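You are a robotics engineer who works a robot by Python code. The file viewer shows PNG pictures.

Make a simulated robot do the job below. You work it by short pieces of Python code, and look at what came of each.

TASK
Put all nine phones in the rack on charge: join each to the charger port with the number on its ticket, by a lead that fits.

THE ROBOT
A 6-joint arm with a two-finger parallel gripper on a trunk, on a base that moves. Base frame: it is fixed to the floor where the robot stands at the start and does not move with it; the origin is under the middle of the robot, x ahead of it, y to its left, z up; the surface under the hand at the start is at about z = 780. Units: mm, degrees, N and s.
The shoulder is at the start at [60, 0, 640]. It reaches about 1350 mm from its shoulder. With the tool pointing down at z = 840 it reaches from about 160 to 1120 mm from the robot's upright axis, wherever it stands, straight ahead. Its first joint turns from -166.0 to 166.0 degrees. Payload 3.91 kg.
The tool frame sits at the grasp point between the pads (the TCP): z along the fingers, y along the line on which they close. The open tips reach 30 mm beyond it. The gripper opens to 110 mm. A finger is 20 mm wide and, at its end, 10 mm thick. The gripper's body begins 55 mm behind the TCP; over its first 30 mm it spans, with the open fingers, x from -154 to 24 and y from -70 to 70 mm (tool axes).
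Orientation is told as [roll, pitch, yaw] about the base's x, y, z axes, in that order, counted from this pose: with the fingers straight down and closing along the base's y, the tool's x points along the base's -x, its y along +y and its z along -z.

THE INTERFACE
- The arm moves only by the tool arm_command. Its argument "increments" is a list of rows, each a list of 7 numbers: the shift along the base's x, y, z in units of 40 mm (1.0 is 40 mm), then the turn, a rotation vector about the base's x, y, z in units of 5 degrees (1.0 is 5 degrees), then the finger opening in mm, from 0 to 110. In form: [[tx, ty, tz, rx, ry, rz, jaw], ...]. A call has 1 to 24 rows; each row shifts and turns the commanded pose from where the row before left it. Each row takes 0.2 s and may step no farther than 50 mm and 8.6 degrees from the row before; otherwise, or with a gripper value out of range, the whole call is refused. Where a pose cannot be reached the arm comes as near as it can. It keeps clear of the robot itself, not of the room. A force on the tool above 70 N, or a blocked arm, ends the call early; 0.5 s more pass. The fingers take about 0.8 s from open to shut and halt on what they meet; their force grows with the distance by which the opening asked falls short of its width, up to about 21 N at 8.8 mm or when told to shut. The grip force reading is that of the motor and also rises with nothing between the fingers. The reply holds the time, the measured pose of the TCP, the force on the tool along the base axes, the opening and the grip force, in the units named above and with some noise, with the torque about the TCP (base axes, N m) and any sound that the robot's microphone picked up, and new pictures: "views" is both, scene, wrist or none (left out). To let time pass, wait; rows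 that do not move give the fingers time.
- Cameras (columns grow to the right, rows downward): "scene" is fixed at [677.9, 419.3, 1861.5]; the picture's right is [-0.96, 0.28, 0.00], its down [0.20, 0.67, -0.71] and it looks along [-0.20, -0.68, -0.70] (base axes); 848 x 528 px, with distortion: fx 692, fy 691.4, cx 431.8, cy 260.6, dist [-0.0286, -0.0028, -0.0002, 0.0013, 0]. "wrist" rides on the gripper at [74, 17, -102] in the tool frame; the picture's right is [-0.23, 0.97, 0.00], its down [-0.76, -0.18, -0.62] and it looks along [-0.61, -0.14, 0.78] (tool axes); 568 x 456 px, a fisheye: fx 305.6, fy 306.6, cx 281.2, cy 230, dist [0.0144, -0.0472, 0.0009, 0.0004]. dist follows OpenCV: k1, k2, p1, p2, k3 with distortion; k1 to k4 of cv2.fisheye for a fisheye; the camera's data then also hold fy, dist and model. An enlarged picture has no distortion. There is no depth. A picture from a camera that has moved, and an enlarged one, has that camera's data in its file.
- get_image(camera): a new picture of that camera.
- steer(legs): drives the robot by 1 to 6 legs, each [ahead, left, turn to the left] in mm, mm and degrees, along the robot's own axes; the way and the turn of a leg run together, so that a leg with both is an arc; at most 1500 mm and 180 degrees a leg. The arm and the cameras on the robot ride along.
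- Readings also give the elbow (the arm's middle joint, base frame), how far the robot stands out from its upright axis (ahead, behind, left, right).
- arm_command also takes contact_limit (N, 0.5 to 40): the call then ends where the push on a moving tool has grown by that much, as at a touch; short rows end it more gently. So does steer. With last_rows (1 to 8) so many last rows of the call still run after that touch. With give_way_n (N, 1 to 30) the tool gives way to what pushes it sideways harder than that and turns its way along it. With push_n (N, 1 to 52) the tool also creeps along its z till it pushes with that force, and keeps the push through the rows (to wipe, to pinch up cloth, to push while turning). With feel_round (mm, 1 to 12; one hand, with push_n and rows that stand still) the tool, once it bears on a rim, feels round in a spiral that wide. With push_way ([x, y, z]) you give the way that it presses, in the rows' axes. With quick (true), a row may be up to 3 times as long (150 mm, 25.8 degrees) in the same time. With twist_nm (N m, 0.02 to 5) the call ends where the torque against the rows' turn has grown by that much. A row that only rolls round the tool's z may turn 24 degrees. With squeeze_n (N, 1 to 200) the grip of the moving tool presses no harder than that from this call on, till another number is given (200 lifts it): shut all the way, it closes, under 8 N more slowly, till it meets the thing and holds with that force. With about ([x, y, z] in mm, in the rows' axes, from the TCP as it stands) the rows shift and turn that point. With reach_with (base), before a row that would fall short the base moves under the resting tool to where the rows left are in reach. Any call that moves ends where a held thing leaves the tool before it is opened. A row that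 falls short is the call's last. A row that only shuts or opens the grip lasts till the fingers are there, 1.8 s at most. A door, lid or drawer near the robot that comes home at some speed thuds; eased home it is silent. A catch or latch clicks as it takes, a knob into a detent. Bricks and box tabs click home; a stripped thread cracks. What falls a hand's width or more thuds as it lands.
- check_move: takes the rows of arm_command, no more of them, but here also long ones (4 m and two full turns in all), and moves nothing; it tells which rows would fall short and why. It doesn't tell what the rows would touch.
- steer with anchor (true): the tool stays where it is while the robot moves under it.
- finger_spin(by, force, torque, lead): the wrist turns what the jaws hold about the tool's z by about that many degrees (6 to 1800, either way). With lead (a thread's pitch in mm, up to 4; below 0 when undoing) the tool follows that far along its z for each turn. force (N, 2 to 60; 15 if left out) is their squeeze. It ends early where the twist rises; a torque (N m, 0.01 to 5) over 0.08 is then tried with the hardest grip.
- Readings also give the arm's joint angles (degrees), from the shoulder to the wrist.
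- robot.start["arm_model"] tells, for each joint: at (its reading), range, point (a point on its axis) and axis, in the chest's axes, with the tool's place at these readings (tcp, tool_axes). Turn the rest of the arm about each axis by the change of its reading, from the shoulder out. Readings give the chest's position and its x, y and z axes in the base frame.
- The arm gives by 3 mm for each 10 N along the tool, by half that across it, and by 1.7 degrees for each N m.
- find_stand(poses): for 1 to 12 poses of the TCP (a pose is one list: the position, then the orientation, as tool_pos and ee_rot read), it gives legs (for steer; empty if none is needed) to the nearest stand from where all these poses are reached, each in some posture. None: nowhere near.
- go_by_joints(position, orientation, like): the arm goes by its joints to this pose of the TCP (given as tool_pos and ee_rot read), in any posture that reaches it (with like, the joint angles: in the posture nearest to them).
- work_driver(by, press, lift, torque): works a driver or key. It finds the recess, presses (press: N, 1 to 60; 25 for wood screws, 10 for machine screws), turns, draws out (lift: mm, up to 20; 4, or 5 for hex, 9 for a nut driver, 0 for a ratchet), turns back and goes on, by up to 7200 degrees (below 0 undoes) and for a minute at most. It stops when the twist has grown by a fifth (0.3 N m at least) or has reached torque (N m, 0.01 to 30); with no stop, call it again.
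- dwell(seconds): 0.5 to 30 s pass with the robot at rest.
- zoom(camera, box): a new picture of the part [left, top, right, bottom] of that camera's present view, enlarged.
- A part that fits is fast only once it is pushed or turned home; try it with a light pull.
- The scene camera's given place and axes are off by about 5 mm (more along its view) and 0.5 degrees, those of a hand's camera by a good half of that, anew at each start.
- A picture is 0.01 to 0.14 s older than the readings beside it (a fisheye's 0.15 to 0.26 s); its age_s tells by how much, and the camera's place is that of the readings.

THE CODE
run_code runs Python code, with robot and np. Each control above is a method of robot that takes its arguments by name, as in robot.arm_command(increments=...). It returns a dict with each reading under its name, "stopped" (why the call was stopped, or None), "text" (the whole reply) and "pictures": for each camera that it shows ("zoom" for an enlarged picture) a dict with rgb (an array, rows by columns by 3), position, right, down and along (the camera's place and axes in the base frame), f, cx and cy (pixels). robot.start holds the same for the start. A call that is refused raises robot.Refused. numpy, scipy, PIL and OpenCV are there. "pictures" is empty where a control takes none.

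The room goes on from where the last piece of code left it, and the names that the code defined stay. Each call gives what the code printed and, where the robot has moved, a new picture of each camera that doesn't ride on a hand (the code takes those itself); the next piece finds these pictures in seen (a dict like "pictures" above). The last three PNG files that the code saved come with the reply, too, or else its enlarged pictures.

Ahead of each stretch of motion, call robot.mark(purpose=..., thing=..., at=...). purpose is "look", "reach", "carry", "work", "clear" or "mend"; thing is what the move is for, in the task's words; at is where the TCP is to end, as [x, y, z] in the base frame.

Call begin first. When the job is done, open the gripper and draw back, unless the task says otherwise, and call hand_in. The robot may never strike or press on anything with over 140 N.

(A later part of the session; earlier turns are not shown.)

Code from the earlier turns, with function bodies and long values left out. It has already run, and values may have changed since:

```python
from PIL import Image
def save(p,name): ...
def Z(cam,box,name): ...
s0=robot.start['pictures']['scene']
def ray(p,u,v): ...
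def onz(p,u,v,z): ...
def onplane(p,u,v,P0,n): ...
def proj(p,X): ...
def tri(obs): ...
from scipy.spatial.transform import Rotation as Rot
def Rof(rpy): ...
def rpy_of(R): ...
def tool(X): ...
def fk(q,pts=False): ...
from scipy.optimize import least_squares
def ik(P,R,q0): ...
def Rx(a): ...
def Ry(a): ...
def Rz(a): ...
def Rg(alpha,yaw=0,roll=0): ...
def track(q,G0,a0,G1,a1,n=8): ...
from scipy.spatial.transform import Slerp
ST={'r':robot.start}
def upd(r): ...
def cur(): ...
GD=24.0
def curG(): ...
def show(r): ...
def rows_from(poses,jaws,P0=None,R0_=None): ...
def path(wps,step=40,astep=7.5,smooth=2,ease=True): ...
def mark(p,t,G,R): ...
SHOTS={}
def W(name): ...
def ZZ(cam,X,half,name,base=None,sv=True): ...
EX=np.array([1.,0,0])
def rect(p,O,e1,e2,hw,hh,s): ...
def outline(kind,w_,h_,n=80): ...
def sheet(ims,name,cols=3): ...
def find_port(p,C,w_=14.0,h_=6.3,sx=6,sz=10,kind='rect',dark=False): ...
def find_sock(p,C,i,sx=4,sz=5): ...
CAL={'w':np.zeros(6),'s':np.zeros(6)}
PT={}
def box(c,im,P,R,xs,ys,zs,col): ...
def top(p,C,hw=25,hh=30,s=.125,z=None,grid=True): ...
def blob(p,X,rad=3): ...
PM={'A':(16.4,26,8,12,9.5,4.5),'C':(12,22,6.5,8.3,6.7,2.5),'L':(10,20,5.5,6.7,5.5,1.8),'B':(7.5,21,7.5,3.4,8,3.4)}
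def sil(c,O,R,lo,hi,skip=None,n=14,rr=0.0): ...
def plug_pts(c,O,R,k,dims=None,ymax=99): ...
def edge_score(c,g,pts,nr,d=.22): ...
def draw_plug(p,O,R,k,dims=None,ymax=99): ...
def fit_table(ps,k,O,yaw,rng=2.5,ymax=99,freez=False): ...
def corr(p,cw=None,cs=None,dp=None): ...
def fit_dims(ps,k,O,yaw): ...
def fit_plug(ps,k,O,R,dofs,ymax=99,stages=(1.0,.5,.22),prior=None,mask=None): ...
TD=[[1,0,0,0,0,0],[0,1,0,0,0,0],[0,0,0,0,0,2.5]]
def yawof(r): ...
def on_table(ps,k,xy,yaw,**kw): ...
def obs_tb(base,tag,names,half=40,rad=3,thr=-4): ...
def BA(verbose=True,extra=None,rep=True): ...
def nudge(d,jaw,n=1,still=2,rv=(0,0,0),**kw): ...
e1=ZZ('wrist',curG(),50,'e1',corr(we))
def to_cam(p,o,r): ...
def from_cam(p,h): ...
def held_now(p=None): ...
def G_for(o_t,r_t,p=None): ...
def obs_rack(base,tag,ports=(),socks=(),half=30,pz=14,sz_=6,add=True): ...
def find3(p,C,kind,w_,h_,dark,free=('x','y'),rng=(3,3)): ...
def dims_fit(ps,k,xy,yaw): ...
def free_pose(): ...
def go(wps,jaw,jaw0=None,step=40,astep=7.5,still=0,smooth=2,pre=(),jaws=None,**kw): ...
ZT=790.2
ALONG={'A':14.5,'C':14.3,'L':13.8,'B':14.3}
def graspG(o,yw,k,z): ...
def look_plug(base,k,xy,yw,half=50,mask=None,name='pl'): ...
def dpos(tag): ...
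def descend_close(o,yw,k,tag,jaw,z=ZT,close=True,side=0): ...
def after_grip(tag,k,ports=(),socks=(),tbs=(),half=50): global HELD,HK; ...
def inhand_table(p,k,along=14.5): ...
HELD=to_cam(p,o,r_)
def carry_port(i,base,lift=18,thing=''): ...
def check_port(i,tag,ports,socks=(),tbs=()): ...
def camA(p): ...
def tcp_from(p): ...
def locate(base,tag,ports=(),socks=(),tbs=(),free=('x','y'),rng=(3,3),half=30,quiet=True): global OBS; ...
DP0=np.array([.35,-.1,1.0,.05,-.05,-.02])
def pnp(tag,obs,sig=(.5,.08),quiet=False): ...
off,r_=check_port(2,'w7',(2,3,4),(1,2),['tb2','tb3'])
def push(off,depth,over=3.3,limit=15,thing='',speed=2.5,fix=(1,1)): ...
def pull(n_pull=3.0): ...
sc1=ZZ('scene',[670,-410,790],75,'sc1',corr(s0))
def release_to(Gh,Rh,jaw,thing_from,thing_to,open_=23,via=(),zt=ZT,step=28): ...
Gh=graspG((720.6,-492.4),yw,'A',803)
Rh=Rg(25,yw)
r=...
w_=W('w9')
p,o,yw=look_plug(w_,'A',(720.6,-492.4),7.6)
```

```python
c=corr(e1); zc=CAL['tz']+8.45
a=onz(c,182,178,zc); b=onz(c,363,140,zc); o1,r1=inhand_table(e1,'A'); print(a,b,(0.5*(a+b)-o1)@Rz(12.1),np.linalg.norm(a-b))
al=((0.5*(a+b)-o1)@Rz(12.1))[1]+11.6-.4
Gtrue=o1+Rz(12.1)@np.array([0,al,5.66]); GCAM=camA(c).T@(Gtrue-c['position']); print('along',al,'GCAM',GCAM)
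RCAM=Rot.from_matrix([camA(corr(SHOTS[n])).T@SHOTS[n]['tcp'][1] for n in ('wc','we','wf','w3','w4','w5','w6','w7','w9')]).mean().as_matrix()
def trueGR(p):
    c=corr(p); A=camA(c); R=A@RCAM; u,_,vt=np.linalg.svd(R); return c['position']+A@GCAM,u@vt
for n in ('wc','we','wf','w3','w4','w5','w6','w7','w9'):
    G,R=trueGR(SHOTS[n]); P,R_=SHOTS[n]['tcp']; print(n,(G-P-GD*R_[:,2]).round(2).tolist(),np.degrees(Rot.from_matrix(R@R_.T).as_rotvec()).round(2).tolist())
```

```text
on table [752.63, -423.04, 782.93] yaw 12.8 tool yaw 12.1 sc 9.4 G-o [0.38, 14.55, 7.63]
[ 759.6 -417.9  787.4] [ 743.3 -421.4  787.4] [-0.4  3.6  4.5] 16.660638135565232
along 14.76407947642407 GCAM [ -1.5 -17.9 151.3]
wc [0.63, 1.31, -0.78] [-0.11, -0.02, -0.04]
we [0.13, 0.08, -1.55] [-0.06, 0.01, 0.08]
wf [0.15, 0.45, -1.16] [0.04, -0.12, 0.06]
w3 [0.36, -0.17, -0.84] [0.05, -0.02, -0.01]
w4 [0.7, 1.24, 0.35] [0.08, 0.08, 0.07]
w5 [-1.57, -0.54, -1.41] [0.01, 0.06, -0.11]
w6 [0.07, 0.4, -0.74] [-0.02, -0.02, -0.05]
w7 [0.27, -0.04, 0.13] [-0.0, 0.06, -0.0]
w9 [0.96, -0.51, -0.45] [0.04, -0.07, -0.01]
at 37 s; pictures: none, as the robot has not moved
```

```python
LAST={}
def W(name):
    p=robot.get_image(camera='wrist')['pictures']['wrist']; p['tcp']=cur(); p['tag']=name; CAL['dp'].setdefault(name,DP0.copy()); SHOTS[name]=p; save(p,name+'.png'); LAST['w']=p; return p
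CAL['dp']['_']=DP0.copy(); LAST['w']=SHOTS['w9']
def nowpic():
    p=robot.get_image(camera='wrist')['pictures']['wrist']; q=LAST['w']; p['tcp']=cur()
    p['tag']=q['tag'] if np.linalg.norm(p['position']-q['position'])<.3 else '_'; return p
def now(): return trueGR(nowpic())
def cur_tcp():
    G,R=now(); return G-GD*R[:,2],R
def path(wps,step=40,astep=7.5,smooth=2,ease=True,start=None):
    G0,R=now() if start is None else start; pts=[(G0,R)]+[(np.array(g,float),r) for g,r in wps]
    Gs=[];Rs_=[]
    for (g0,r0),(g1,r1) in zip(pts[:-1],pts[1:]):
        ang=np.degrees(np.linalg.norm(Rot.from_matrix(r1@r0.T).as_rotvec()))
        L=max(np.linalg.norm(g1-g0)/step,ang/astep,0.05); n=max(2,int(L*20))
        sl=Slerp([0,1],Rot.from_matrix([r0,r1]))
        for t in np.arange(n)/n: Gs.append(g0+(g1-g0)*t); Rs_.append(sl(t).as_matrix())
    Gs.append(pts[-1][0]);Rs_.append(pts[-1][1]); Gs=np.array(Gs)
    if smooth and len(wps)>1:
        k=int(smooth*4)
        if len(Gs)>k+2:
            pad=np.r_[2*Gs[0]-Gs[k:0:-1],Gs,2*Gs[-1]-Gs[-2:-k-2:-1]]
            Gs=np.stack([np.convolve(pad[:,i],np.ones(2*k+1)/(2*k+1),'valid') for i in range(3)],1)
    N=len(Gs)-1; n=max(1,int(np.ceil(N/20)))
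    if ease and n>=2: wts=np.ones(n+1); wts[0]=.6; wts[-1]=.4
    else: wts=np.ones(n)
    return [(Gs[i]-GD*Rs_[i][:,2],Rs_[i]) for i in np.round(np.cumsum(wts)/wts.sum()*N).astype(int)]
def free_pose():
    P,R=cur_tcp(); r=ST['r']; F=np.array(r.get('mean force',r['wrist_force']),float); T=np.array(r['ft_torque'],float)
    if np.linalg.norm(F)>1.5: P=P-.27*F; R=Rot.from_rotvec(-np.radians(1.7*T)).as_matrix()@R
    return P,R
def go(wps,jaw,jaw0=None,step=40,astep=7.5,still=0,smooth=2,pre=(),jaws=None,**kw):
    ps=path(wps,step,astep,smooth); n=len(ps)
    js=[jaw]*n if jaw0 is None else list(np.linspace(jaw0,jaw,n+1)[1:])
    if jaws is not None: js=list(np.interp(np.linspace(0,1,n+1)[1:],*jaws))
    ps+= [ps[-1]]*still; js+=[js[-1]]*still
    rows=[[0,0,0,0,0,0,float(j)] for j in pre]+rows_from(ps,js,*free_pose())
    r=upd(robot.arm_command(increments=rows,**kw)); show(r); G,R=now(); print('   off target',(G-np.array(wps[-1][0])).round(2).tolist(),np.degrees(Rot.from_matrix(R@wps[-1][1].T).as_rotvec()).round(2).tolist(),len(rows),'rows'); return r
ZT=CAL['tz']+9.66
def descend_close(o,yw,k,jaw,z=None,close=True,side=0):
    z=ZT-.3 if z is None else z
    G,R=now(); Gt=graspG(o,yw,k,z)+Rz(yw)@np.array([side,0,0]); Rt=Rg(25,yw); sl=Slerp([0,1],Rot.from_matrix([R,Rt])); ps=[]
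    for a,b in ((.7,.4),(1,.8),(1,1)):
        r_=sl(a).as_matrix(); g=G+(Gt-G)*np.array([a,a,b]); ps.append((g-GD*r_[:,2],r_))
    rows=rows_from(ps,[jaw]*3,G-GD*R[:,2],R)+[[0,0,0,0,0,0,jaw]]+([[0]*7]*3 if close else [[0,0,0,0,0,0,jaw]]*2)
    r=upd(robot.arm_command(increments=rows)); show(r); print('   off target',(now()[0]-Gt).round(2).tolist()); return r
def inhand_table(p,k,along=14.5):
    G,R=trueGR(p); yw=np.degrees(np.arctan2(-R[1,1],-R[0,1]))+.3
    g=G+Rz(yw)@np.array([0,-along,0]); g[2]=CAL['tz']+PM[k][2]/2
    o,r_,sc,x=fit_plug([p],k,g,Rz(yw),TD,stages=(1.5,.8,.4,.22),mask=lambda q:(q[:,1]<3)|(q[:,0]>0)|((q[:,1]>PM[k][1]-1)&(q[:,0]>-3)),prior=[3,3,.12])
    print('on table',o.round(2).tolist(),'yaw',round(yawof(r_),1),'tool yaw',round(yw-.3,1),'sc',round(float(sc),1),'G-o',((G-o)@Rz(yw)).round(2).tolist())
    return o,r_
def after_grip(tag,k,ports=(),socks=(),tbs=(),half=50):
    global HELD,HK
    w=W(tag); ims=locate(w,tag,ports,socks,tbs,free=('x','z'),rng=(2.5,6))
    p=ZZ('wrist',now()[0]+np.array([0,-8,-5]),half,tag+'_h',corr(w),sv=False); p['tag']=tag
    o,r_=inhand_table(p,k,ALONG[k]); HELD=to_cam(p,o,r_); HK=k; print('HELD',HELD[0].round(2).tolist())
    Image.fromarray(draw_plug(p,o,r_,k)).save('d.png'); return w
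def G_for(o_t,r_t,p=None):
    p=nowpic(); o,r=from_cam(p,HELD); G,R=trueGR(p); D=r_t@r.T; return np.array(o_t)+D@(G-o),D@R
r=descend_close(o,9.0,'A',21)
w_=after_grip('w10','A',(3,4),(),['tb2','tb3','tb1'])
```

```text
t 38.9 stop None G [719.25, -477.55, 789.01] rot [0.1, 24.8, 99.1] F [0.8, 0.9, 1.9] T [0.02, 0.0, -0.01] gap 15.1 20.5 q [30.8, 18.2, 0.0, 96.5, -24.5, 51.1, -116.7]
   > mean force: [0.19, 0.2, 1.42]
   > joints allow a turn about the tool's z of: [290.0, -50.0]
   off target [1.76, 0.17, 0.4]
pnp [0.16, 0.06, 1.11, 0.06, -0.02, -0.02] sd [0.18, 0.22, 0.28] res {'tb2': 0.5, 'tb3': 0.2, 'tb1': 0.7, 'port3': 0.2, 'port4': 0.2}
on table [722.04, -492.24, 782.93] yaw 9.4 tool yaw 9.1 sc 8.3 G-o [0.46, 14.49, 5.86]
HELD [-3.55, -33.23, 153.68]
at 39 s; pictures: scene, w10.png, d.png
```

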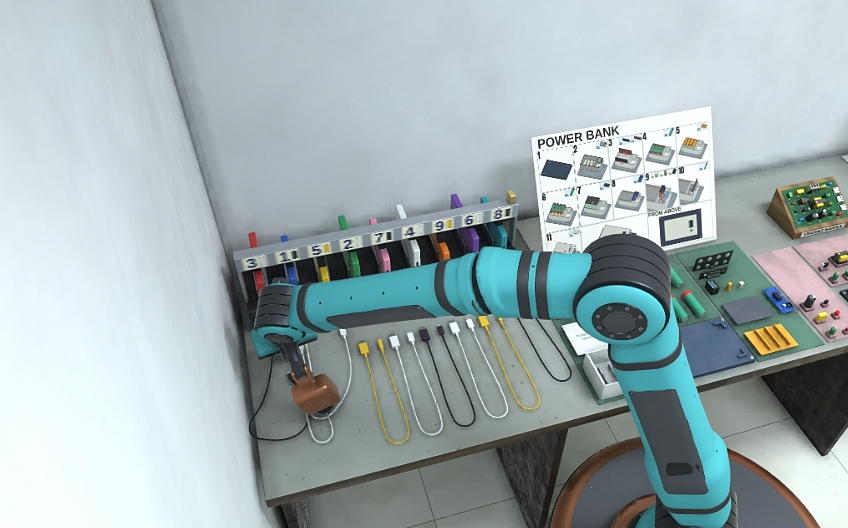

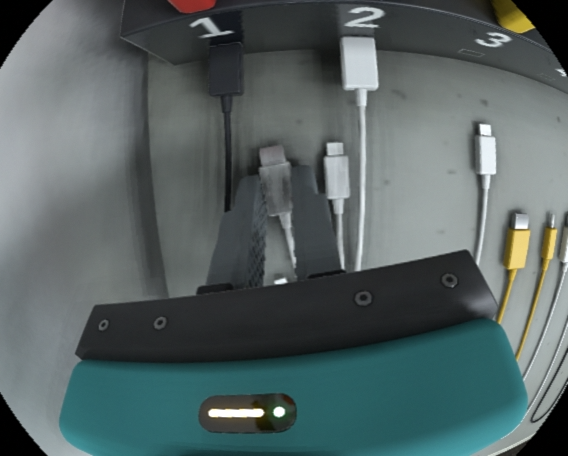

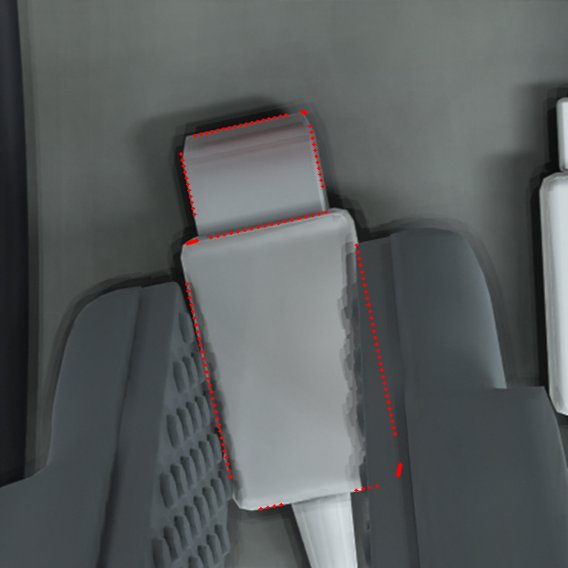

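```python
CMD={}
def cmd_reset():
    CMD['P'],CMD['R']=free_pose_meas()
free_pose_meas=free_pose
cmd_reset(); CMD['P']=CMD['P']-np.array([.7,0,.3])
def free_pose(): return CMD['P'].copy(),CMD['R'].copy()
def cmdG(): return CMD['P']+GD*CMD['R'][:,2]
def arm(rows,**kw):
    rows=[[float(v) for v in x] for x in rows]
    r=upd(robot.arm_command(increments=rows,**kw))
    for x in rows: CMD['P']=CMD['P']+40*np.array(x[:3]); CMD['R']=Rot.from_rotvec(np.radians(5*np.array(x[3:6]))).as_matrix()@CMD['R']
    if r['stopped'] or 'push_n' in kw or 'give_way_n' in kw: cmd_reset()
    return r
def cmd_blend(k=.3):
    P,R=cur_tcp(); G,_=now(); e=G-cmdG(); rv=Rot.from_matrix(R@CMD['R'].T).as_rotvec(); g=cmdG()+k*e
    CMD['R']=Rot.from_rotvec(k*rv).as_matrix()@CMD['R']; CMD['P']=g-GD*CMD['R'][:,2]; print('   true-cmd',e.round(2).tolist(),np.degrees(rv).round(2).tolist())
def go(wps,jaw,jaw0=None,step=40,astep=7.5,still=0,smooth=2,pre=(),jaws=None,**kw):
    ps=path(wps,step,astep,smooth,start=(cmdG(),CMD['R'])); n=len(ps)
    js=[jaw]*n if jaw0 is None else list(np.linspace(jaw0,jaw,n+1)[1:])
    if jaws is not None: js=list(np.interp(np.linspace(0,1,n+1)[1:],*jaws))
    ps+= [ps[-1]]*still; js+=[js[-1]]*still
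    rows=[[0,0,0,0,0,0,float(j)] for j in pre]+rows_from(ps,js,*free_pose())
    r=arm(rows,**kw); show(r); G,R=now(); print('   off target',(G-np.array(wps[-1][0])).round(2).tolist(),np.degrees(Rot.from_matrix(R@wps[-1][1].T).as_rotvec()).round(2).tolist(),len(rows),'rows'); return r
def nudge(d,jaw,n=1,still=2,rv=(0,0,0),**kw):
    G0=now()[0]; kw2=dict(kw)
    if np.any(rv): d=np.array(d,float)-np.cross(np.radians(rv),GD*CMD['R'][:,2])
    r=arm([[*(np.array(d,float)/40/n),*(np.array(rv,float)/5/n),jaw]]*n+[[0,0,0,0,0,0,jaw]]*still,**kw2); show(r); print('   moved',(now()[0]-G0).round(2).tolist()); return r
def descend_close(o,yw,k,jaw,z=None,close=True,side=0):
    z=ZT-.3 if z is None else z
    G,R=cmdG(),CMD['R']; Gt=graspG(o,yw,k,z)+Rz(yw)@np.array([side,0,0]); Rt=Rg(25,yw); sl=Slerp([0,1],Rot.from_matrix([R,Rt])); ps=[]
    for a,b in ((.7,.4),(1,.8),(1,1)):
        r_=sl(a).as_matrix(); g=G+(Gt-G)*np.array([a,a,b]); ps.append((g-GD*r_[:,2],r_))
    r=arm(rows_from(ps,[jaw]*3,*free_pose())+[[0,0,0,0,0,0,jaw]]+([[0]*7]*3 if close else [[0,0,0,0,0,0,jaw]]*2)); show(r); print('   off target',(now()[0]-Gt).round(2).tolist()); return r
def push(off,depth,over=3.3,limit=15,thing='',speed=2.5,fix=(1,1)):
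    tot=off[1]+depth+over; G0=now()[0]; mark('work',thing,G0+np.array([0,-(off[1]+depth),0]),CMD['R'])
    first=min(max(off[1]-2,0),2); n=int(np.ceil((tot-first)/speed))
    r=arm([[-off[0]*fix[0]/40,-first/40,-off[2]*fix[1]/40,0,0,0,0]]+[[0,-(tot-first)/n/40,0,0,0,0,0]]*n+[[0]*7]*3,contact_limit=limit); show(r)
    d=now()[0]-G0; print('   went',d.round(2).tolist(),'needed',round(off[1]+depth,2)); return r,d
def pull(n_pull=3.5):
    r0=ST['r']; F=np.array(r0.get('mean force',r0['wrist_force']),float)
    return nudge([0,(F[1]+n_pull)/3.0,0],0,n=1,still=3)
def release_to(Gh,Rh,jaw,thing_from,thing_to,open_=23,via=(),zt=None,step=28):
    G=cmdG(); R=CMD['R']; up=G-R[:,2]*24
    mark('clear',thing_from,up,R)
    r=arm([[0,0,0,0,0,0,open_]]+rows_from([(up-GD*R[:,2],R)],[open_],*free_pose())); show(r)
    mark('reach',thing_to,np.r_[Gh[:2],ZT if zt is None else zt],Rh)
    return go(list(via)+[(Gh+np.array([0,0,14]),Rh),(Gh,Rh)],jaw,jaw0=open_,step=step,still=3)
def carry_port(i,lift=18,thing='',via=None,gap=4.0,step=24):
    o_t=PT[f'port{i}']+np.array([0,9.2+gap,0]); Gt,Rt=G_for(o_t,np.eye(3))
    mark('carry',thing,Gt+np.array([0,-9.2-gap,0]),Rt); G=cmdG(); R=CMD['R']; sl=Slerp([0,1],Rot.from_matrix([R,Rt]))
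    a=G+(Gt-G)*.08; a[2]=G[2]+lift; wps=[(a,sl(.1).as_matrix())]
    for v in (via or []): wps.append((np.array(v,float),sl(.6).as_matrix()))
    return go(wps+[(Gt+np.array([0,14,1]),Rt),(Gt,Rt)],0,step=step,still=4)
r=carry_port(3,lift=32,thing='big plug of the white lead to port 3',via=[(655,-495,822)],step=28)
off,r_=check_port(3,'w11',(3,4,5),(2,3,4),['tb1','tb3']); cmd_blend()
```

```text
t 41.2 stop None G [615.8, -525.02, 805.98] rot [0.2, 25.2, 89.9] F [-0.2, 0.0, 0.3] T [0.01, -0.02, 0.02] gap 15.1 20.9 q [37.7, 13.5, 0.0, 101.5, -25.3, 51.7, -113.9]
   > mean force: [0.0, -0.34, -0.22]
   > joints allow a turn about the tool's z of: [280.0, -50.0]
   off target [-0.41, -1.31, 1.84] [-0.23, -0.12, 0.22] 11 rows
pnp [-0.03, 0.19, 0.34, 0.05, 0.01, -0.05] sd [0.14, 0.09, 0.08] res {'tb1': 0.1, 'port3': 0.4, 'port4': 0.6, 'sock2': 0.6, 'sock3': 0.8, 'sock4': 1.1}
tip off [-0.6, 3.02, 1.15] rot [-0.2 -0.1  0. ] slip [0.17, 0.08, -0.07]
   true-cmd [-0.84, -1.01, 1.06] [-0.23, -0.06, 0.19]
at 44 s; pictures: scene, w11.png, d.png
```

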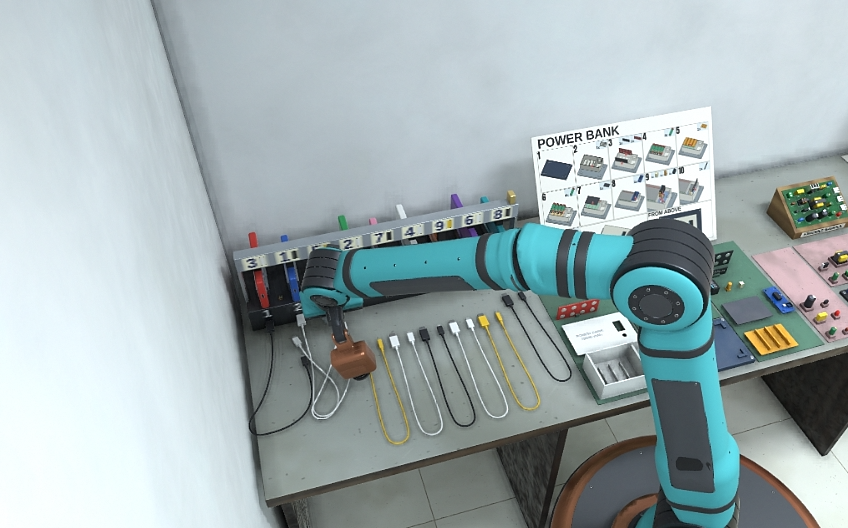

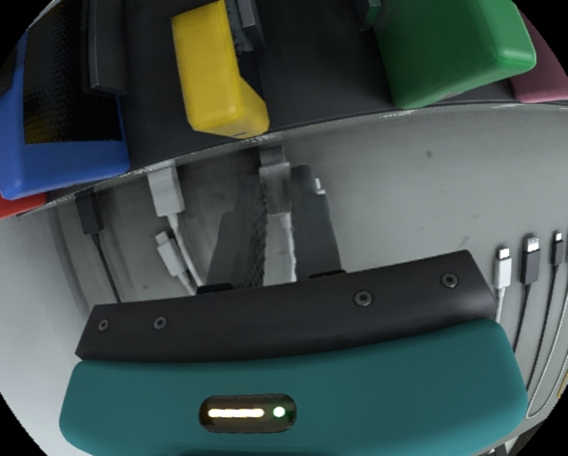

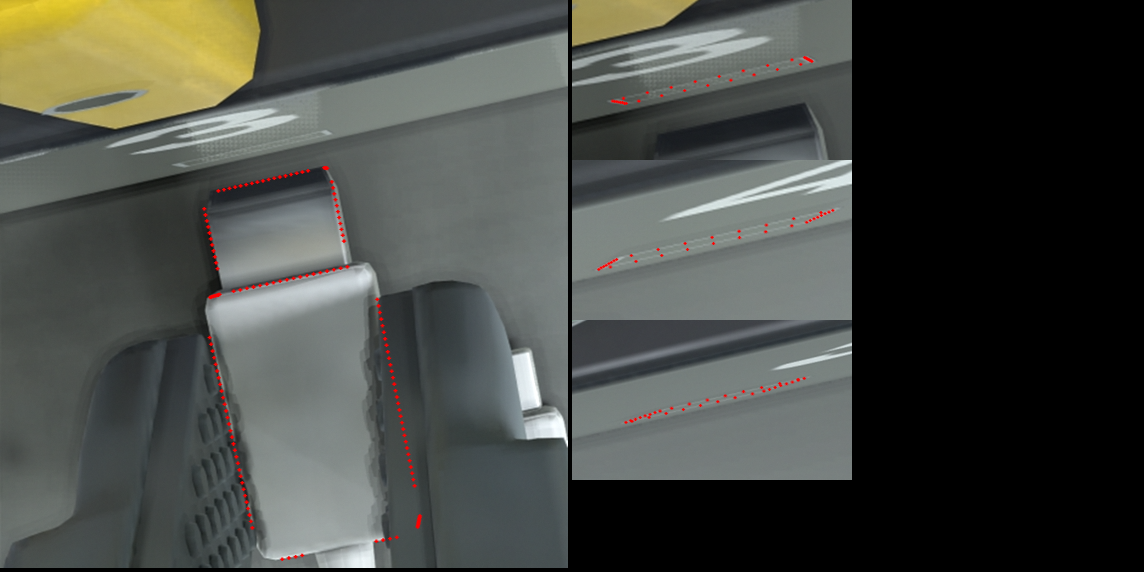

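```python
r,d=push(off,9.2,thing='big plug of the white lead into port 3',fix=(.7,.7))
if 'snap' in r['text']: r=pull()
sc1=ZZ('scene',[680,-420,790],75,'sc1',corr(s0))
Image.fromarray(top(sc1,[690,-430,CAL['tz']+5],110,110,.25)).save('d.png')
```

```text
t 46.5 stop None G [617.52, -537.79, 803.68] rot [0.3, 24.6, 89.7] F [-4.0, 9.9, 3.4] T [0.22, 0.11, -0.12] gap 15.1 21.3 q [38.4, 14.5, 0.0, 100.3, -24.7, 52.2, -115.0]
   > mean force: [-4.12, 10.3, 2.84]
   > joints allow a turn about the tool's z of: [280.0, -50.0]
   > heard: snap
   went [1.3, -11.02, -0.89] needed 12.22
t 47.4 stop None G [617.54, -537.82, 803.48] rot [0.1, 25.2, 89.9] F [-1.3, -3.1, 3.3] T [-0.12, 0.04, -0.01] gap 15.1 21.1 q [38.2, 14.3, 0.0, 100.7, -25.5, 51.6, -114.3]
   > mean force: [-0.92, -1.57, 2.72]
   > joints allow a turn about the tool's z of: [280.0, -50.0]
   moved [-0.22, -0.18, -1.03]
at 47 s; pictures: scene, sc1.png, d.png
```

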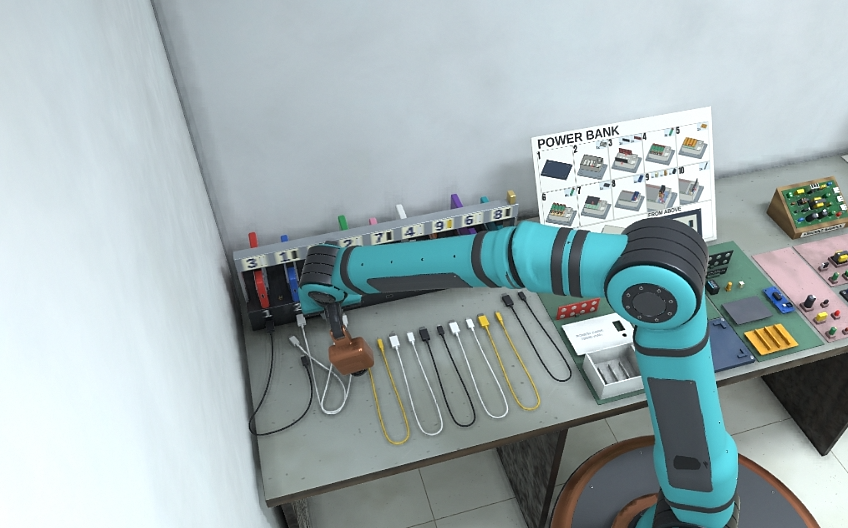

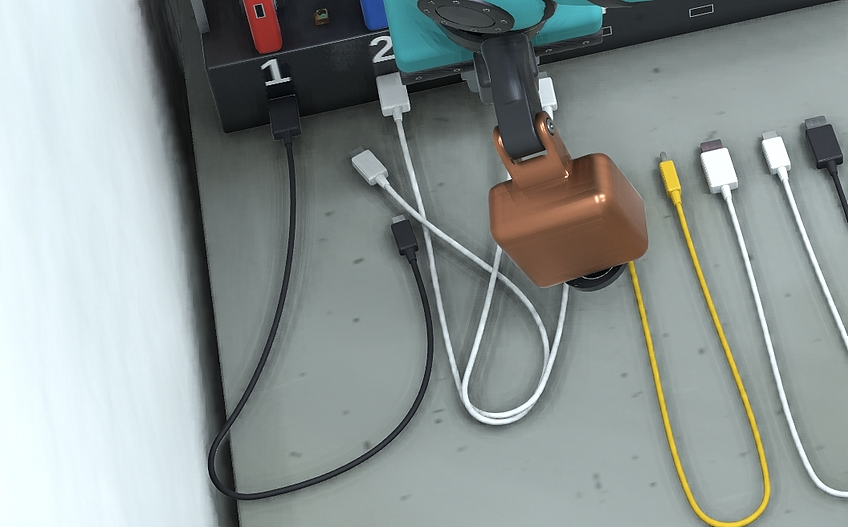

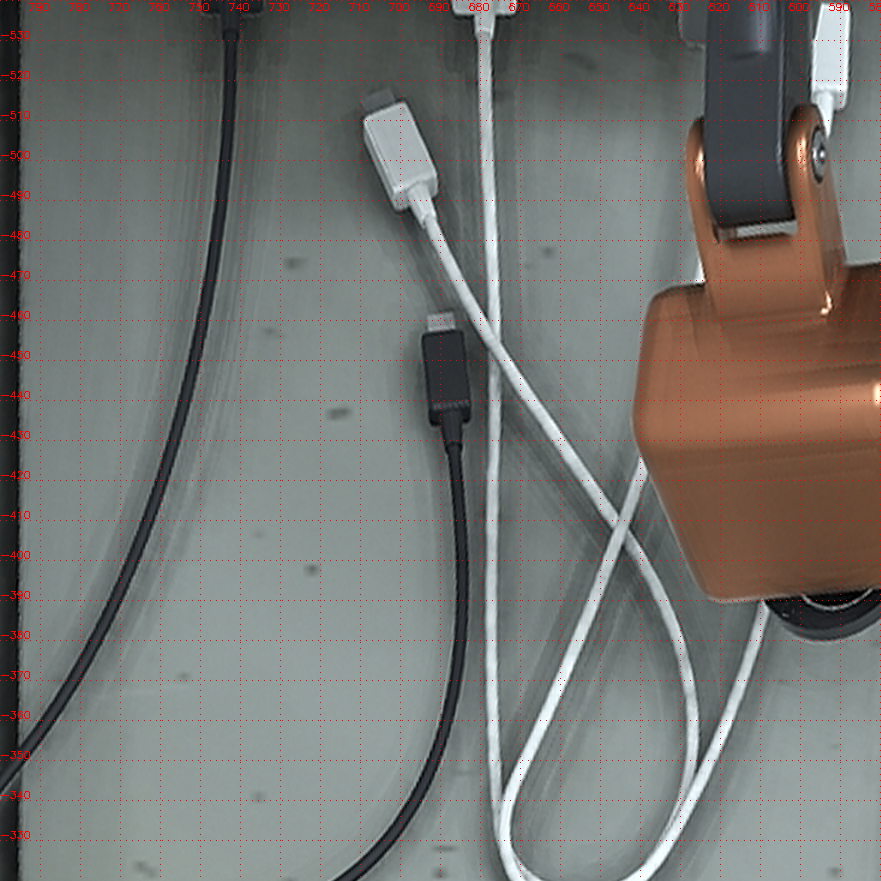

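```python
w_=W('w12'); ims=locate(w_,'w12',(),(),['tb1','tb3','tb2'])
s2s=ZZ('scene',[697,-485,785],28,'s2s',corr(s0))
s2w=ZZ('wrist',[700,-500,785],35,'s2w',corr(w_)); s2w['tag']='w12'
```

```text
pnp [0.01, 0.19, 0.6, 0.07, -0.04, 0.08] sd [0.31, 0.35, 0.45] res {'tb1': 1.8, 'tb2': 2.4}
at 47 s; pictures: w12.png, s2s.png, s2w.png
```

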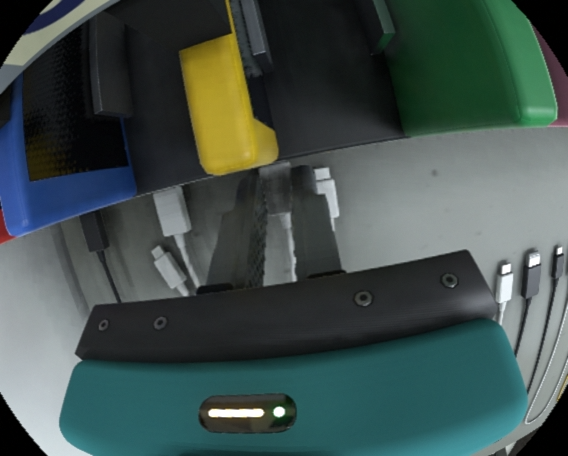

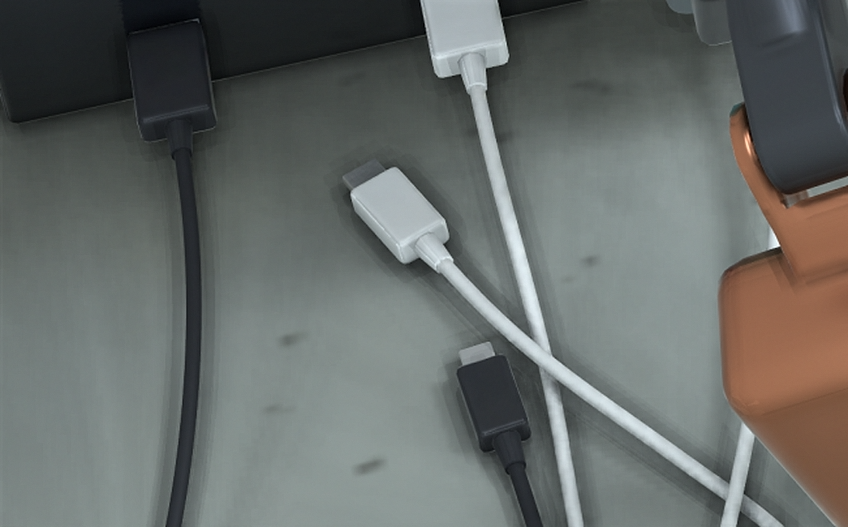

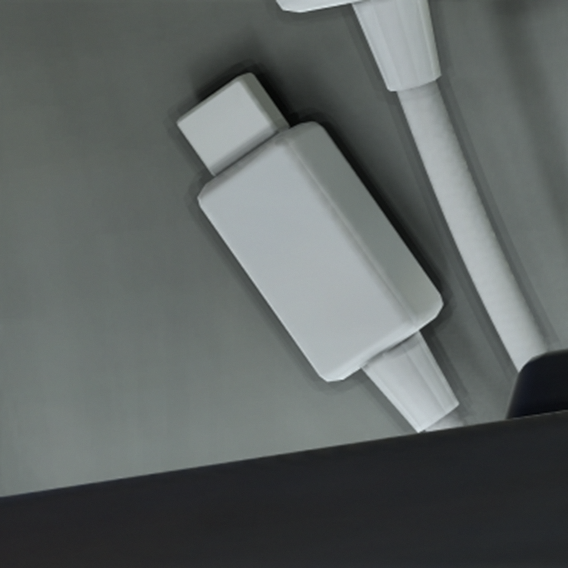

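```python
def dof6(R): 
    return [[1,0,0,0,0,0],[0,1,0,0,0,0],[0,0,1,0,0,0],[0,0,0,0,0,2.5],[0,0,0,*(2.5*R[:,0])],[0,0,0,*(4*R[:,1])]]
def ypr(r): return Rot.from_matrix(r).as_euler('ZXY',degrees=True)   # yaw, pitch (tail up +), roll
def fit6(ps,k,o,r,stages=(1.2,.6,.3),mask=None,n=2):
    for i in range(n):
        o,r,sc,x=fit_plug(ps,k,o,r,dof6(r),stages=stages if i==0 else stages[1:],mask=mask,prior=[10,10,5,10,5,5])
    print('pose',o.round(2).tolist(),'ypr',ypr(r).round(1).tolist(),'h',round(o[2]-CAL['tz'],2),'sc',round(float(sc),2)); return o,r
o,yw,sc=on_table([s2w,s2s],'C',(703.5,-511),22,stages=(2,1,.5,.25)); print(o,yw,sc)
o,r_=fit6([s2w,s2s],'C',o,Rz(yw))
sheet([draw_plug(s2w,o,r_,'C'),draw_plug(s2s,o,r_,'C')],'d.png',2)
```

```text
[ 703.  -510.5  782.2] 19.817192957265274 8.240192
pose [703.27, -510.32, 781.57] ypr [22.1, 4.5, 2.8] h 2.64 sc 9.49
at 47 s; pictures: d.png
```

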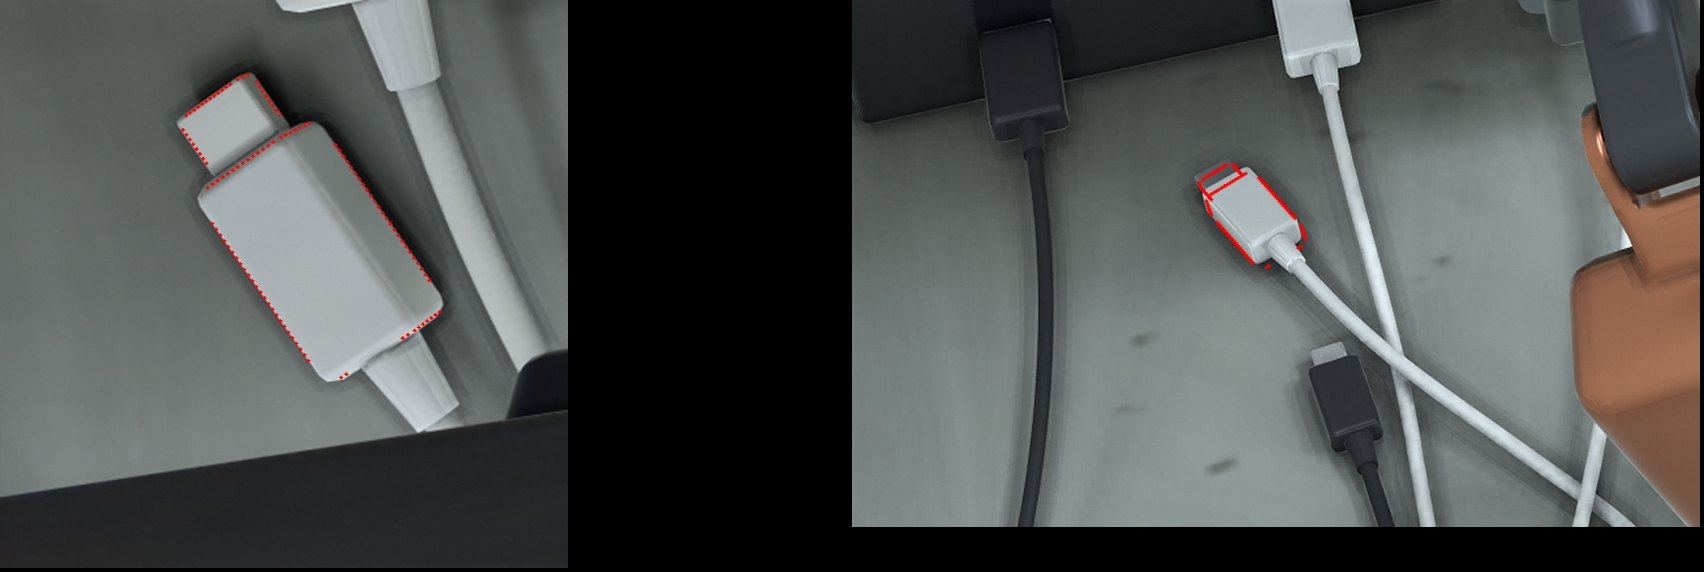

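```python
yw=22; Gh=graspG((703.3,-510.3),yw,'C',800); Rh=Rg(25,yw); sd=Rz(yw)@EX
G=cmdG(); R=CMD['R']; up=G-R[:,2]*24
mark('clear','big plug of the white lead in port 3',up,R)
r=arm([[0,0,0,0,0,0,23]]+rows_from([(up-GD*R[:,2],R)],[23],*free_pose()))
mark('reach','small plug of the white lead for phone 1',np.r_[Gh[:2],ZT],Rh)
r=go([([670,-505,832],Rg(25,15)),(Gh+5*sd+np.array([0,0,22]),Rh),(Gh+4.5*sd+np.array([0,0,6]),Rh),(Gh+1*sd,Rh)],17,jaw0=23,step=24,still=3,smooth=1)
w_=W('w13'); ims=locate(w_,'w13',(4,),(1,2),['tb3','tb10','tb1'],free=('x','z'),rng=(2.5,6)); cmd_blend()
p,o,yw=look_plug(w_,'C',(703.3,-510.3),22,half=44)
o,r_=fit6([p,s2w],'C',o,Rz(yw))
print('G-o',(now()[0]-o)@Rz(ypr(r_)[0]))
sheet([draw_plug(p,o,r_,'C'),draw_plug(s2w,o,r_,'C')],'d.png',2)
```

```text
t 51.9 stop None G [700.24, -495.75, 798.7] rot [0.3, 25.3, 112.1] F [-0.2, 0.1, 0.6] T [0.01, 0.0, 0.04] gap 17.0 0.0 q [33.9, 15.9, 0.0, 98.8, -19.8, 45.7, -134.4]
   > mean force: [0.14, -0.41, -0.02]
   > joints allow a turn about the tool's z of: [300.0, -30.0]
   off target [1.5, 1.27, -0.25] [-0.22, 0.2, -0.03] 9 rows
pnp [0.14, -0.12, 0.96, 0.07, 0.02, -0.03] sd [0.11, 0.12, 0.1] res {'tb1': 0.6, 'port4': 0.1, 'sock1': 0.2, 'sock2': 0.2}
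   true-cmd [1.12, 1.3, -0.3] [-0.2, 0.27, -0.03]
plug [704.43, -511.72, 782.18] 23.3 9.6
pose [703.7, -510.09, 780.96] ypr [23.0, 5.0, 1.2] h 2.03 sc 8.91
G-o [ 2.3 15.  18.7]
at 52 s; pictures: scene, w13.png, d.png
```

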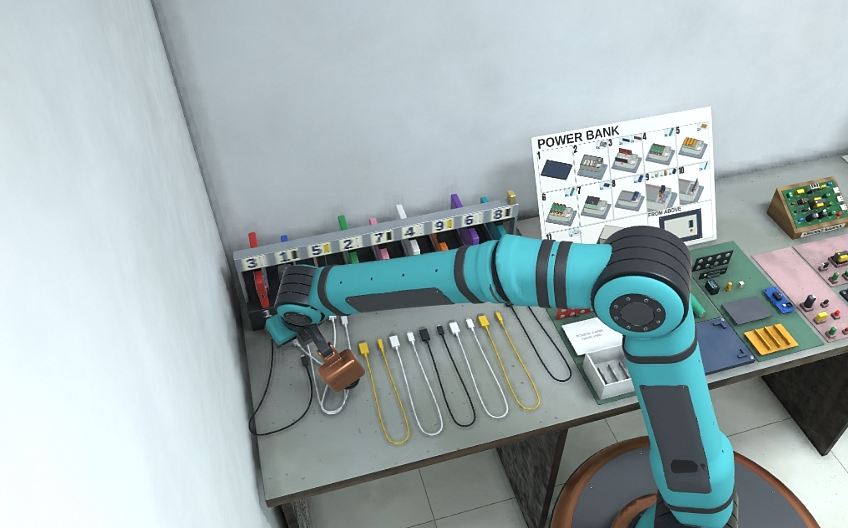

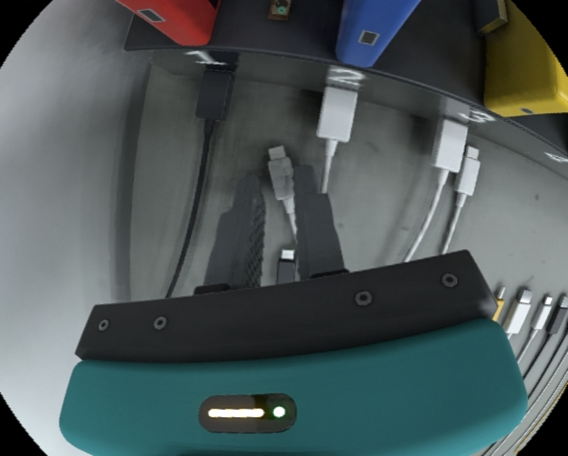

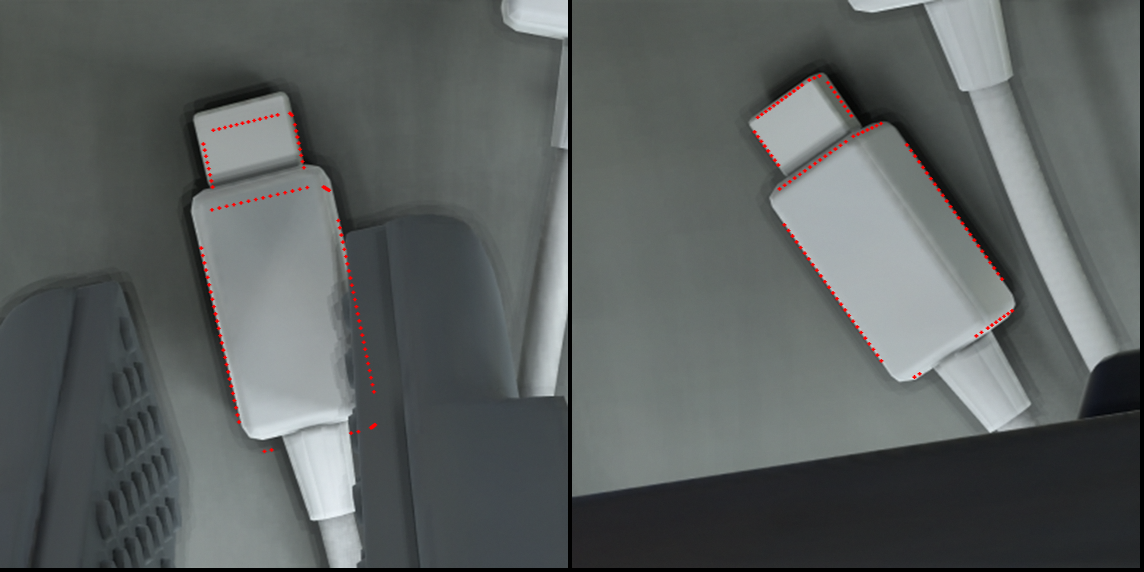

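```python
r=descend_close(np.array([704.43,-511.72]),23,'C',17)
w_=after_grip('w14','C',(4,),(1,2),['tb3','tb10','tb1'],half=44)
```

```text
t 53.8 stop None G [699.39, -498.11, 789.98] rot [0.1, 25.2, 113.2] F [1.2, -0.3, 2.9] T [-0.01, -0.05, 0.01] gap 10.8 20.4 q [34.2, 16.2, 0.0, 99.4, -19.4, 44.2, -135.8]
   > mean force: [0.5, -0.29, 2.06]
   > joints allow a turn about the tool's z of: [300.0, -30.0]
   off target [0.42, 0.22, 1.2]
pnp [0.8, -0.15, 0.56, 0.09, -0.03, -0.05] sd [0.1, 0.11, 0.09] res {'tb10': 0.7, 'tb1': 0.7, 'port4': 0.1, 'sock1': 0.4, 'sock2': 0.4}
on table [705.79, -512.91, 782.18] yaw 23.2 tool yaw 23.1 sc 10.5 G-o [0.19, 15.86, 6.88]
HELD [-3.97, -34.74, 154.48]
at 54 s; pictures: scene, w14.png, d.png
```

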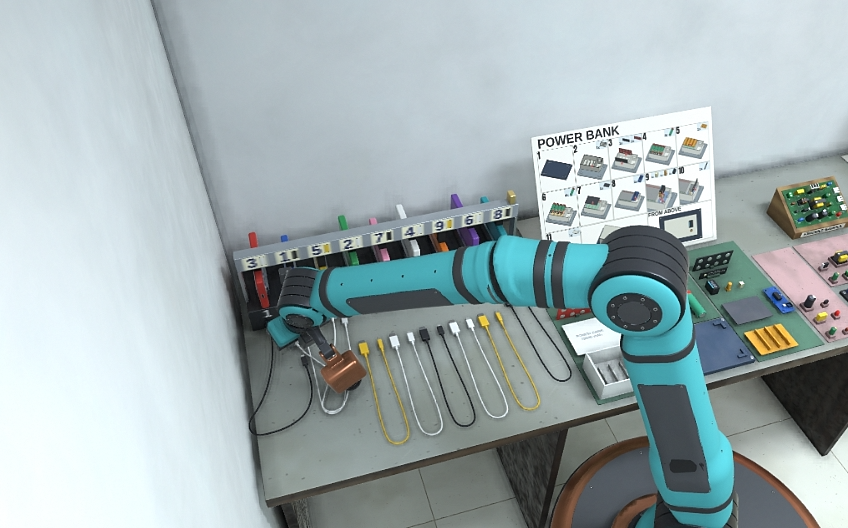

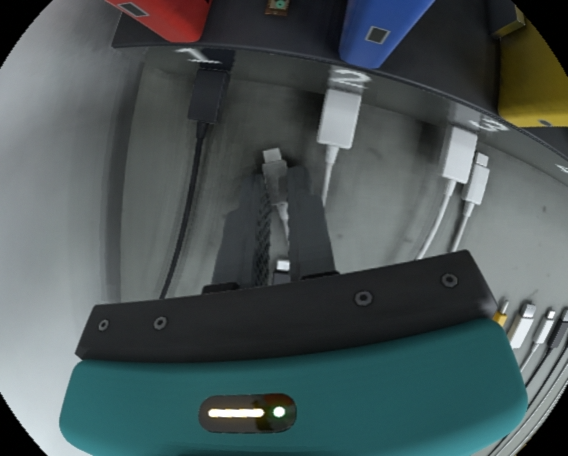

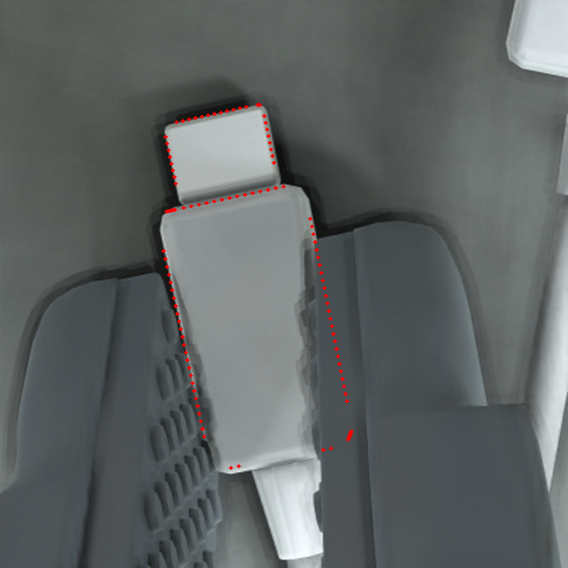

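```python
def ik_pos(G,wr,q0):
    def f(x):
        q=np.array([x[0],x[1],0,x[2],*wr]); p,r=fk(q); return p+GD*r[:,2]-G
    x=least_squares(f,np.array(q0,float)[[0,1,3]]).x; return np.array([x[0],x[1],0,x[2],*wr])
def wrist_path(Gs,Rend,qguess,s0_=.12,s1_=.92,step=40,astep=7.6):
    """G follows the rounded polyline Gs, the wrist joints run straight to the end posture"""
    q0=np.array(ST['r']['joint angles'],float); G0,Rc=cmdG(),CMD['R']
    p,r=fk(q0); dG=G0-(p+GD*r[:,2]); dR=Rc@r.T
    Gs=[G0]+[np.array(g,float) for g in Gs]
    R1=dR.T@Rend; q1=ik(Gs[-1]-dG-GD*R1[:,2],R1,qguess)
    Gs=np.array(Gs); L=np.r_[0,np.cumsum(np.linalg.norm(np.diff(Gs,axis=0),axis=1))]; t=np.linspace(0,1,121)
    C=np.stack([np.interp(t,L/L[-1],Gs[:,i]) for i in range(3)],1); k=10
    pad=np.r_[2*C[0]-C[k:0:-1],C,2*C[-1]-C[-2:-k-2:-1]]; C=np.stack([np.convolve(pad[:,i],np.ones(2*k+1)/(2*k+1),'valid') for i in range(3)],1)
    u=np.clip((t-s0_)/(s1_-s0_),0,1); u=.5*u+.5*(3*u*u-2*u**3); q=q0; Rs_=[];Q=[]
    for g,uu in zip(C,u):
        q=ik_pos(g-dG,q0[4:]+(q1[4:]-q0[4:])*uu,q); Rs_.append(dR@fk(q)[1]); Q.append(q)
    Rs_[-1]=Rend; P_=C-GD*np.array([r[:,2] for r in Rs_])
    d=np.maximum(np.linalg.norm(np.diff(P_,axis=0),axis=1)/step,[np.degrees(np.linalg.norm(Rot.from_matrix(b@a.T).as_rotvec()))/astep for a,b in zip(Rs_[:-1],Rs_[1:])])
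    S=np.r_[0,np.cumsum(d)]; n=int(np.ceil(S[-1])); wts=np.ones(n+1); wts[0]=.6; wts[-1]=.4; s=np.cumsum(wts)/wts.sum()*S[-1]
    ti=np.interp(s,S,t); sl=Slerp(t,Rot.from_matrix(Rs_))
    ps=[(np.array([np.interp(x,t,P_[:,i]) for i in range(3)]),sl(min(x,1)).as_matrix()) for x in ti]
    return ps,np.array([[np.interp(x,t,np.array(Q)[:,i]) for i in range(7)] for x in ti])
def corners(P,R):
    pts=[[x,y,z] for x in(-24,24) for y in(-55,55) for z in(-55,-110)]+[[x,y,z] for x in(-154,-85) for y in(-32,32) for z in(-55,-135)]
    return P+np.array(pts)@R.T
RP=Ry(-90)
o_t=PT['sock1']+np.array([0,6.7+28,0]); Gt,Rt=G_for(o_t,RP); G=cmdG()
ps,Q=wrist_path([G+np.array([0,4,40]),Gt+np.array([-14,16,-10]),Gt],Rt,[42,15,0,116,-25,-44,-71])
for (p,r),q in zip(ps,Q):
    c=corners(p,r); print(p+GD*r[:,2],q,'low',c[:,2].min().round(),'maxx',c[:,0].max().round(),'miny',c[:,1].min().round(),'cam',p+r@np.array([74,17,-102]))
rows=rows_from(ps,[0]*len(ps),*free_pose())
print(robot.check_move(increments=rows)['text'])
```

```text
[ 698.8 -497.   804.2] [  34.2   14.8    0.   100.   -19.5   42.3 -134.5] low 803.0 maxx 741.0 miny -506.0 cam [ 681.3 -513.5  949.3]
[ 698.8 -496.1  812.8] [  34.6   12.9    0.   102.6  -19.8   35.6 -129.7] low 797.0 maxx 732.0 miny -500.0 cam [ 663.1 -508.   955.1]
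[ 698.9 -495.4  819.8] [  35.1   11.3    0.   105.3  -20.1   28.7 -124.8] low 791.0 maxx 723.0 miny -496.0 cam [ 645.3 -503.4  956.6]
[ 699.5 -494.6  825.8] [  35.6   10.     0.   107.8  -20.4   21.6 -119.8] low 787.0 maxx 713.0 miny -491.0 cam [ 628.9 -499.5  954.8]
[ 701.  -493.7  831.2] [  36.1    9.     0.   110.1  -20.8   14.5 -114.7] low 784.0 maxx 707.0 miny -488.0 cam [ 614.4 -496.3  950. ]
[ 703.4 -492.7  836.1] [  36.7    8.3    0.   112.2  -21.1    7.4 -109.6] low 784.0 maxx 705.0 miny -485.0 cam [ 602.1 -494.   942.8]
[ 706.1 -491.6  840.8] [  37.2    7.9    0.   114.1  -21.4    0.2 -104.5] low 786.0 maxx 713.0 miny -482.0 cam [ 591.9 -492.5  933.5]
[ 708.8 -490.5  845.5] [ 37.8   7.8   0.  115.9 -21.8  -7.  -99.4] low 790.0 maxx 719.0 miny -480.0 cam [ 583.7 -491.8  922.8]
[ 711.6 -489.3  850.3] [ 38.4   7.9   0.  117.4 -22.1 -14.3 -94.3] low 797.0 maxx 723.0 miny -478.0 cam [ 577.6 -491.9  910.8]
[ 714.5 -488.1  855.3] [ 39.    8.3   0.  118.6 -22.4 -21.5 -89.1] low 805.0 maxx 725.0 miny -477.0 cam [ 573.9 -492.7  898.2]
[ 717.7 -487.5  860.3] [ 39.5   9.    0.  119.6 -22.8 -28.6 -84.1] low 815.0 maxx 726.0 miny -476.0 cam [ 572.9 -494.7  885.1]
[ 721.7 -489.1  865. ] [ 40.1  10.1   0.  120.1 -23.1 -35.8 -79. ] low 818.0 maxx 724.0 miny -477.0 cam [ 575.  -499.2  871.3]
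[ 727.1 -494.6  869.4] [ 40.8  11.8   0.  120.  -23.4 -42.8 -73.9] low 816.0 maxx 723.0 miny -483.0 cam [ 581.1 -507.7  857.2]
[ 733.6 -502.   874.1] [ 41.   12.7   0.  118.9 -23.5 -44.2 -72.9] low 819.0 maxx 727.0 miny -490.0 cam [ 588.1 -515.6  857.4]
every row is in reach
at 54 s; pictures: scene
```

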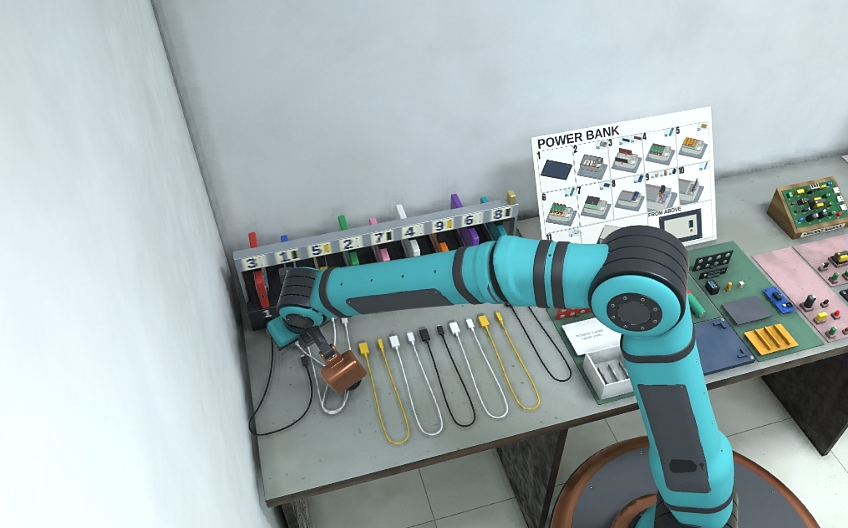

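```python
ps,Q=wrist_path([G+np.array([0,5,68]),Gt+np.array([-10,12,2]),Gt],Rt,[42,15,0,116,-25,-44,-71],s0_=.22,s1_=.97,step=26)
def report(ps,Q):
    for (p,r),q in zip(ps,Q):
        c=corners(p,r); print(p+GD*r[:,2],q,'low',c[:,2].min().round(),'maxx',c[:,0].max().round(),'miny',c[:,1].min().round(),'cam',p+r@np.array([74,17,-102]))
report(ps,Q)
rows=rows_from(ps,[0]*len(ps),*free_pose())
print(robot.check_move(increments=rows)['text'])
```

```text
[ 698.8 -497.4  803.4] [  34.1   15.3    0.    99.1  -19.4   44.2 -135.8] low 807.0 maxx 744.0 miny -507.0 cam [ 686.2 -515.2  948.9]
[ 698.8 -496.2  819.9] [  34.3   13.5    0.   100.5  -19.6   40.4 -133.1] low 812.0 maxx 737.0 miny -503.0 cam [ 673.9 -509.9  964.3]
[ 698.8 -495.6  827.9] [  34.7   11.8    0.   103.   -19.9   33.8 -128.4] low 806.0 maxx 729.0 miny -498.0 cam [ 656.4 -505.1  968.4]
[ 698.8 -495.2  834.6] [  35.2   10.3    0.   105.5  -20.2   27.1 -123.6] low 801.0 maxx 719.0 miny -494.0 cam [ 639.4 -501.   969. ]
[ 698.8 -494.7  840.6] [  35.8    9.1    0.   107.9  -20.5   20.3 -118.8] low 797.0 maxx 709.0 miny -490.0 cam [ 623.3 -497.6  966.8]
[ 698.8 -494.3  846.3] [  36.4    8.     0.   110.2  -20.8   13.5 -114. ] low 796.0 maxx 703.0 miny -487.0 cam [ 608.2 -495.1  962.2]
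[ 699.5 -493.9  851.6] [  37.     7.3    0.   112.3  -21.1    6.6 -109. ] low 796.0 maxx 703.0 miny -485.0 cam [ 595.1 -493.4  955.2]
[ 701.2 -493.4  856.2] [  37.6    6.9    0.   114.2  -21.5   -0.4 -104.1] low 799.0 maxx 710.0 miny -483.0 cam [ 584.7 -492.6  946. ]
[ 704.2 -492.8  860.2] [ 38.2   6.9   0.  115.8 -21.8  -7.4 -99.1] low 803.0 maxx 716.0 miny -482.0 cam [ 577.4 -492.6  934.9]
[ 708.4 -492.2  863.9] [ 38.7   7.2   0.  117.1 -22.1 -14.4 -94.1] low 808.0 maxx 721.0 miny -481.0 cam [ 573.3 -493.5  922.2]
[ 712.9 -491.5  867.5] [ 39.2   7.8   0.  118.2 -22.4 -21.4 -89.1] low 816.0 maxx 725.0 miny -480.0 cam [ 571.8 -495.1  908.8]
[ 717.8 -491.   871.3] [ 39.7   8.7   0.  119.  -22.8 -28.4 -84.2] low 824.0 maxx 726.0 miny -479.0 cam [ 572.8 -497.4  895. ]
[ 723.1 -492.2  874.1] [ 40.2   9.9   0.  119.4 -23.1 -35.4 -79.3] low 826.0 maxx 726.0 miny -481.0 cam [ 576.4 -501.8  880. ]
[ 729.3 -496.8  874.9] [ 40.8  11.7   0.  119.4 -23.4 -42.3 -74.3] low 821.0 maxx 725.0 miny -485.0 cam [ 583.2 -509.7  863.1]
[ 733.6 -502.   874.1] [ 41.   12.7   0.  118.9 -23.5 -44.2 -72.9] low 819.0 maxx 727.0 miny -490.0 cam [ 588.1 -515.6  857.4]
every row is in reach
at 54 s; pictures: scene
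```

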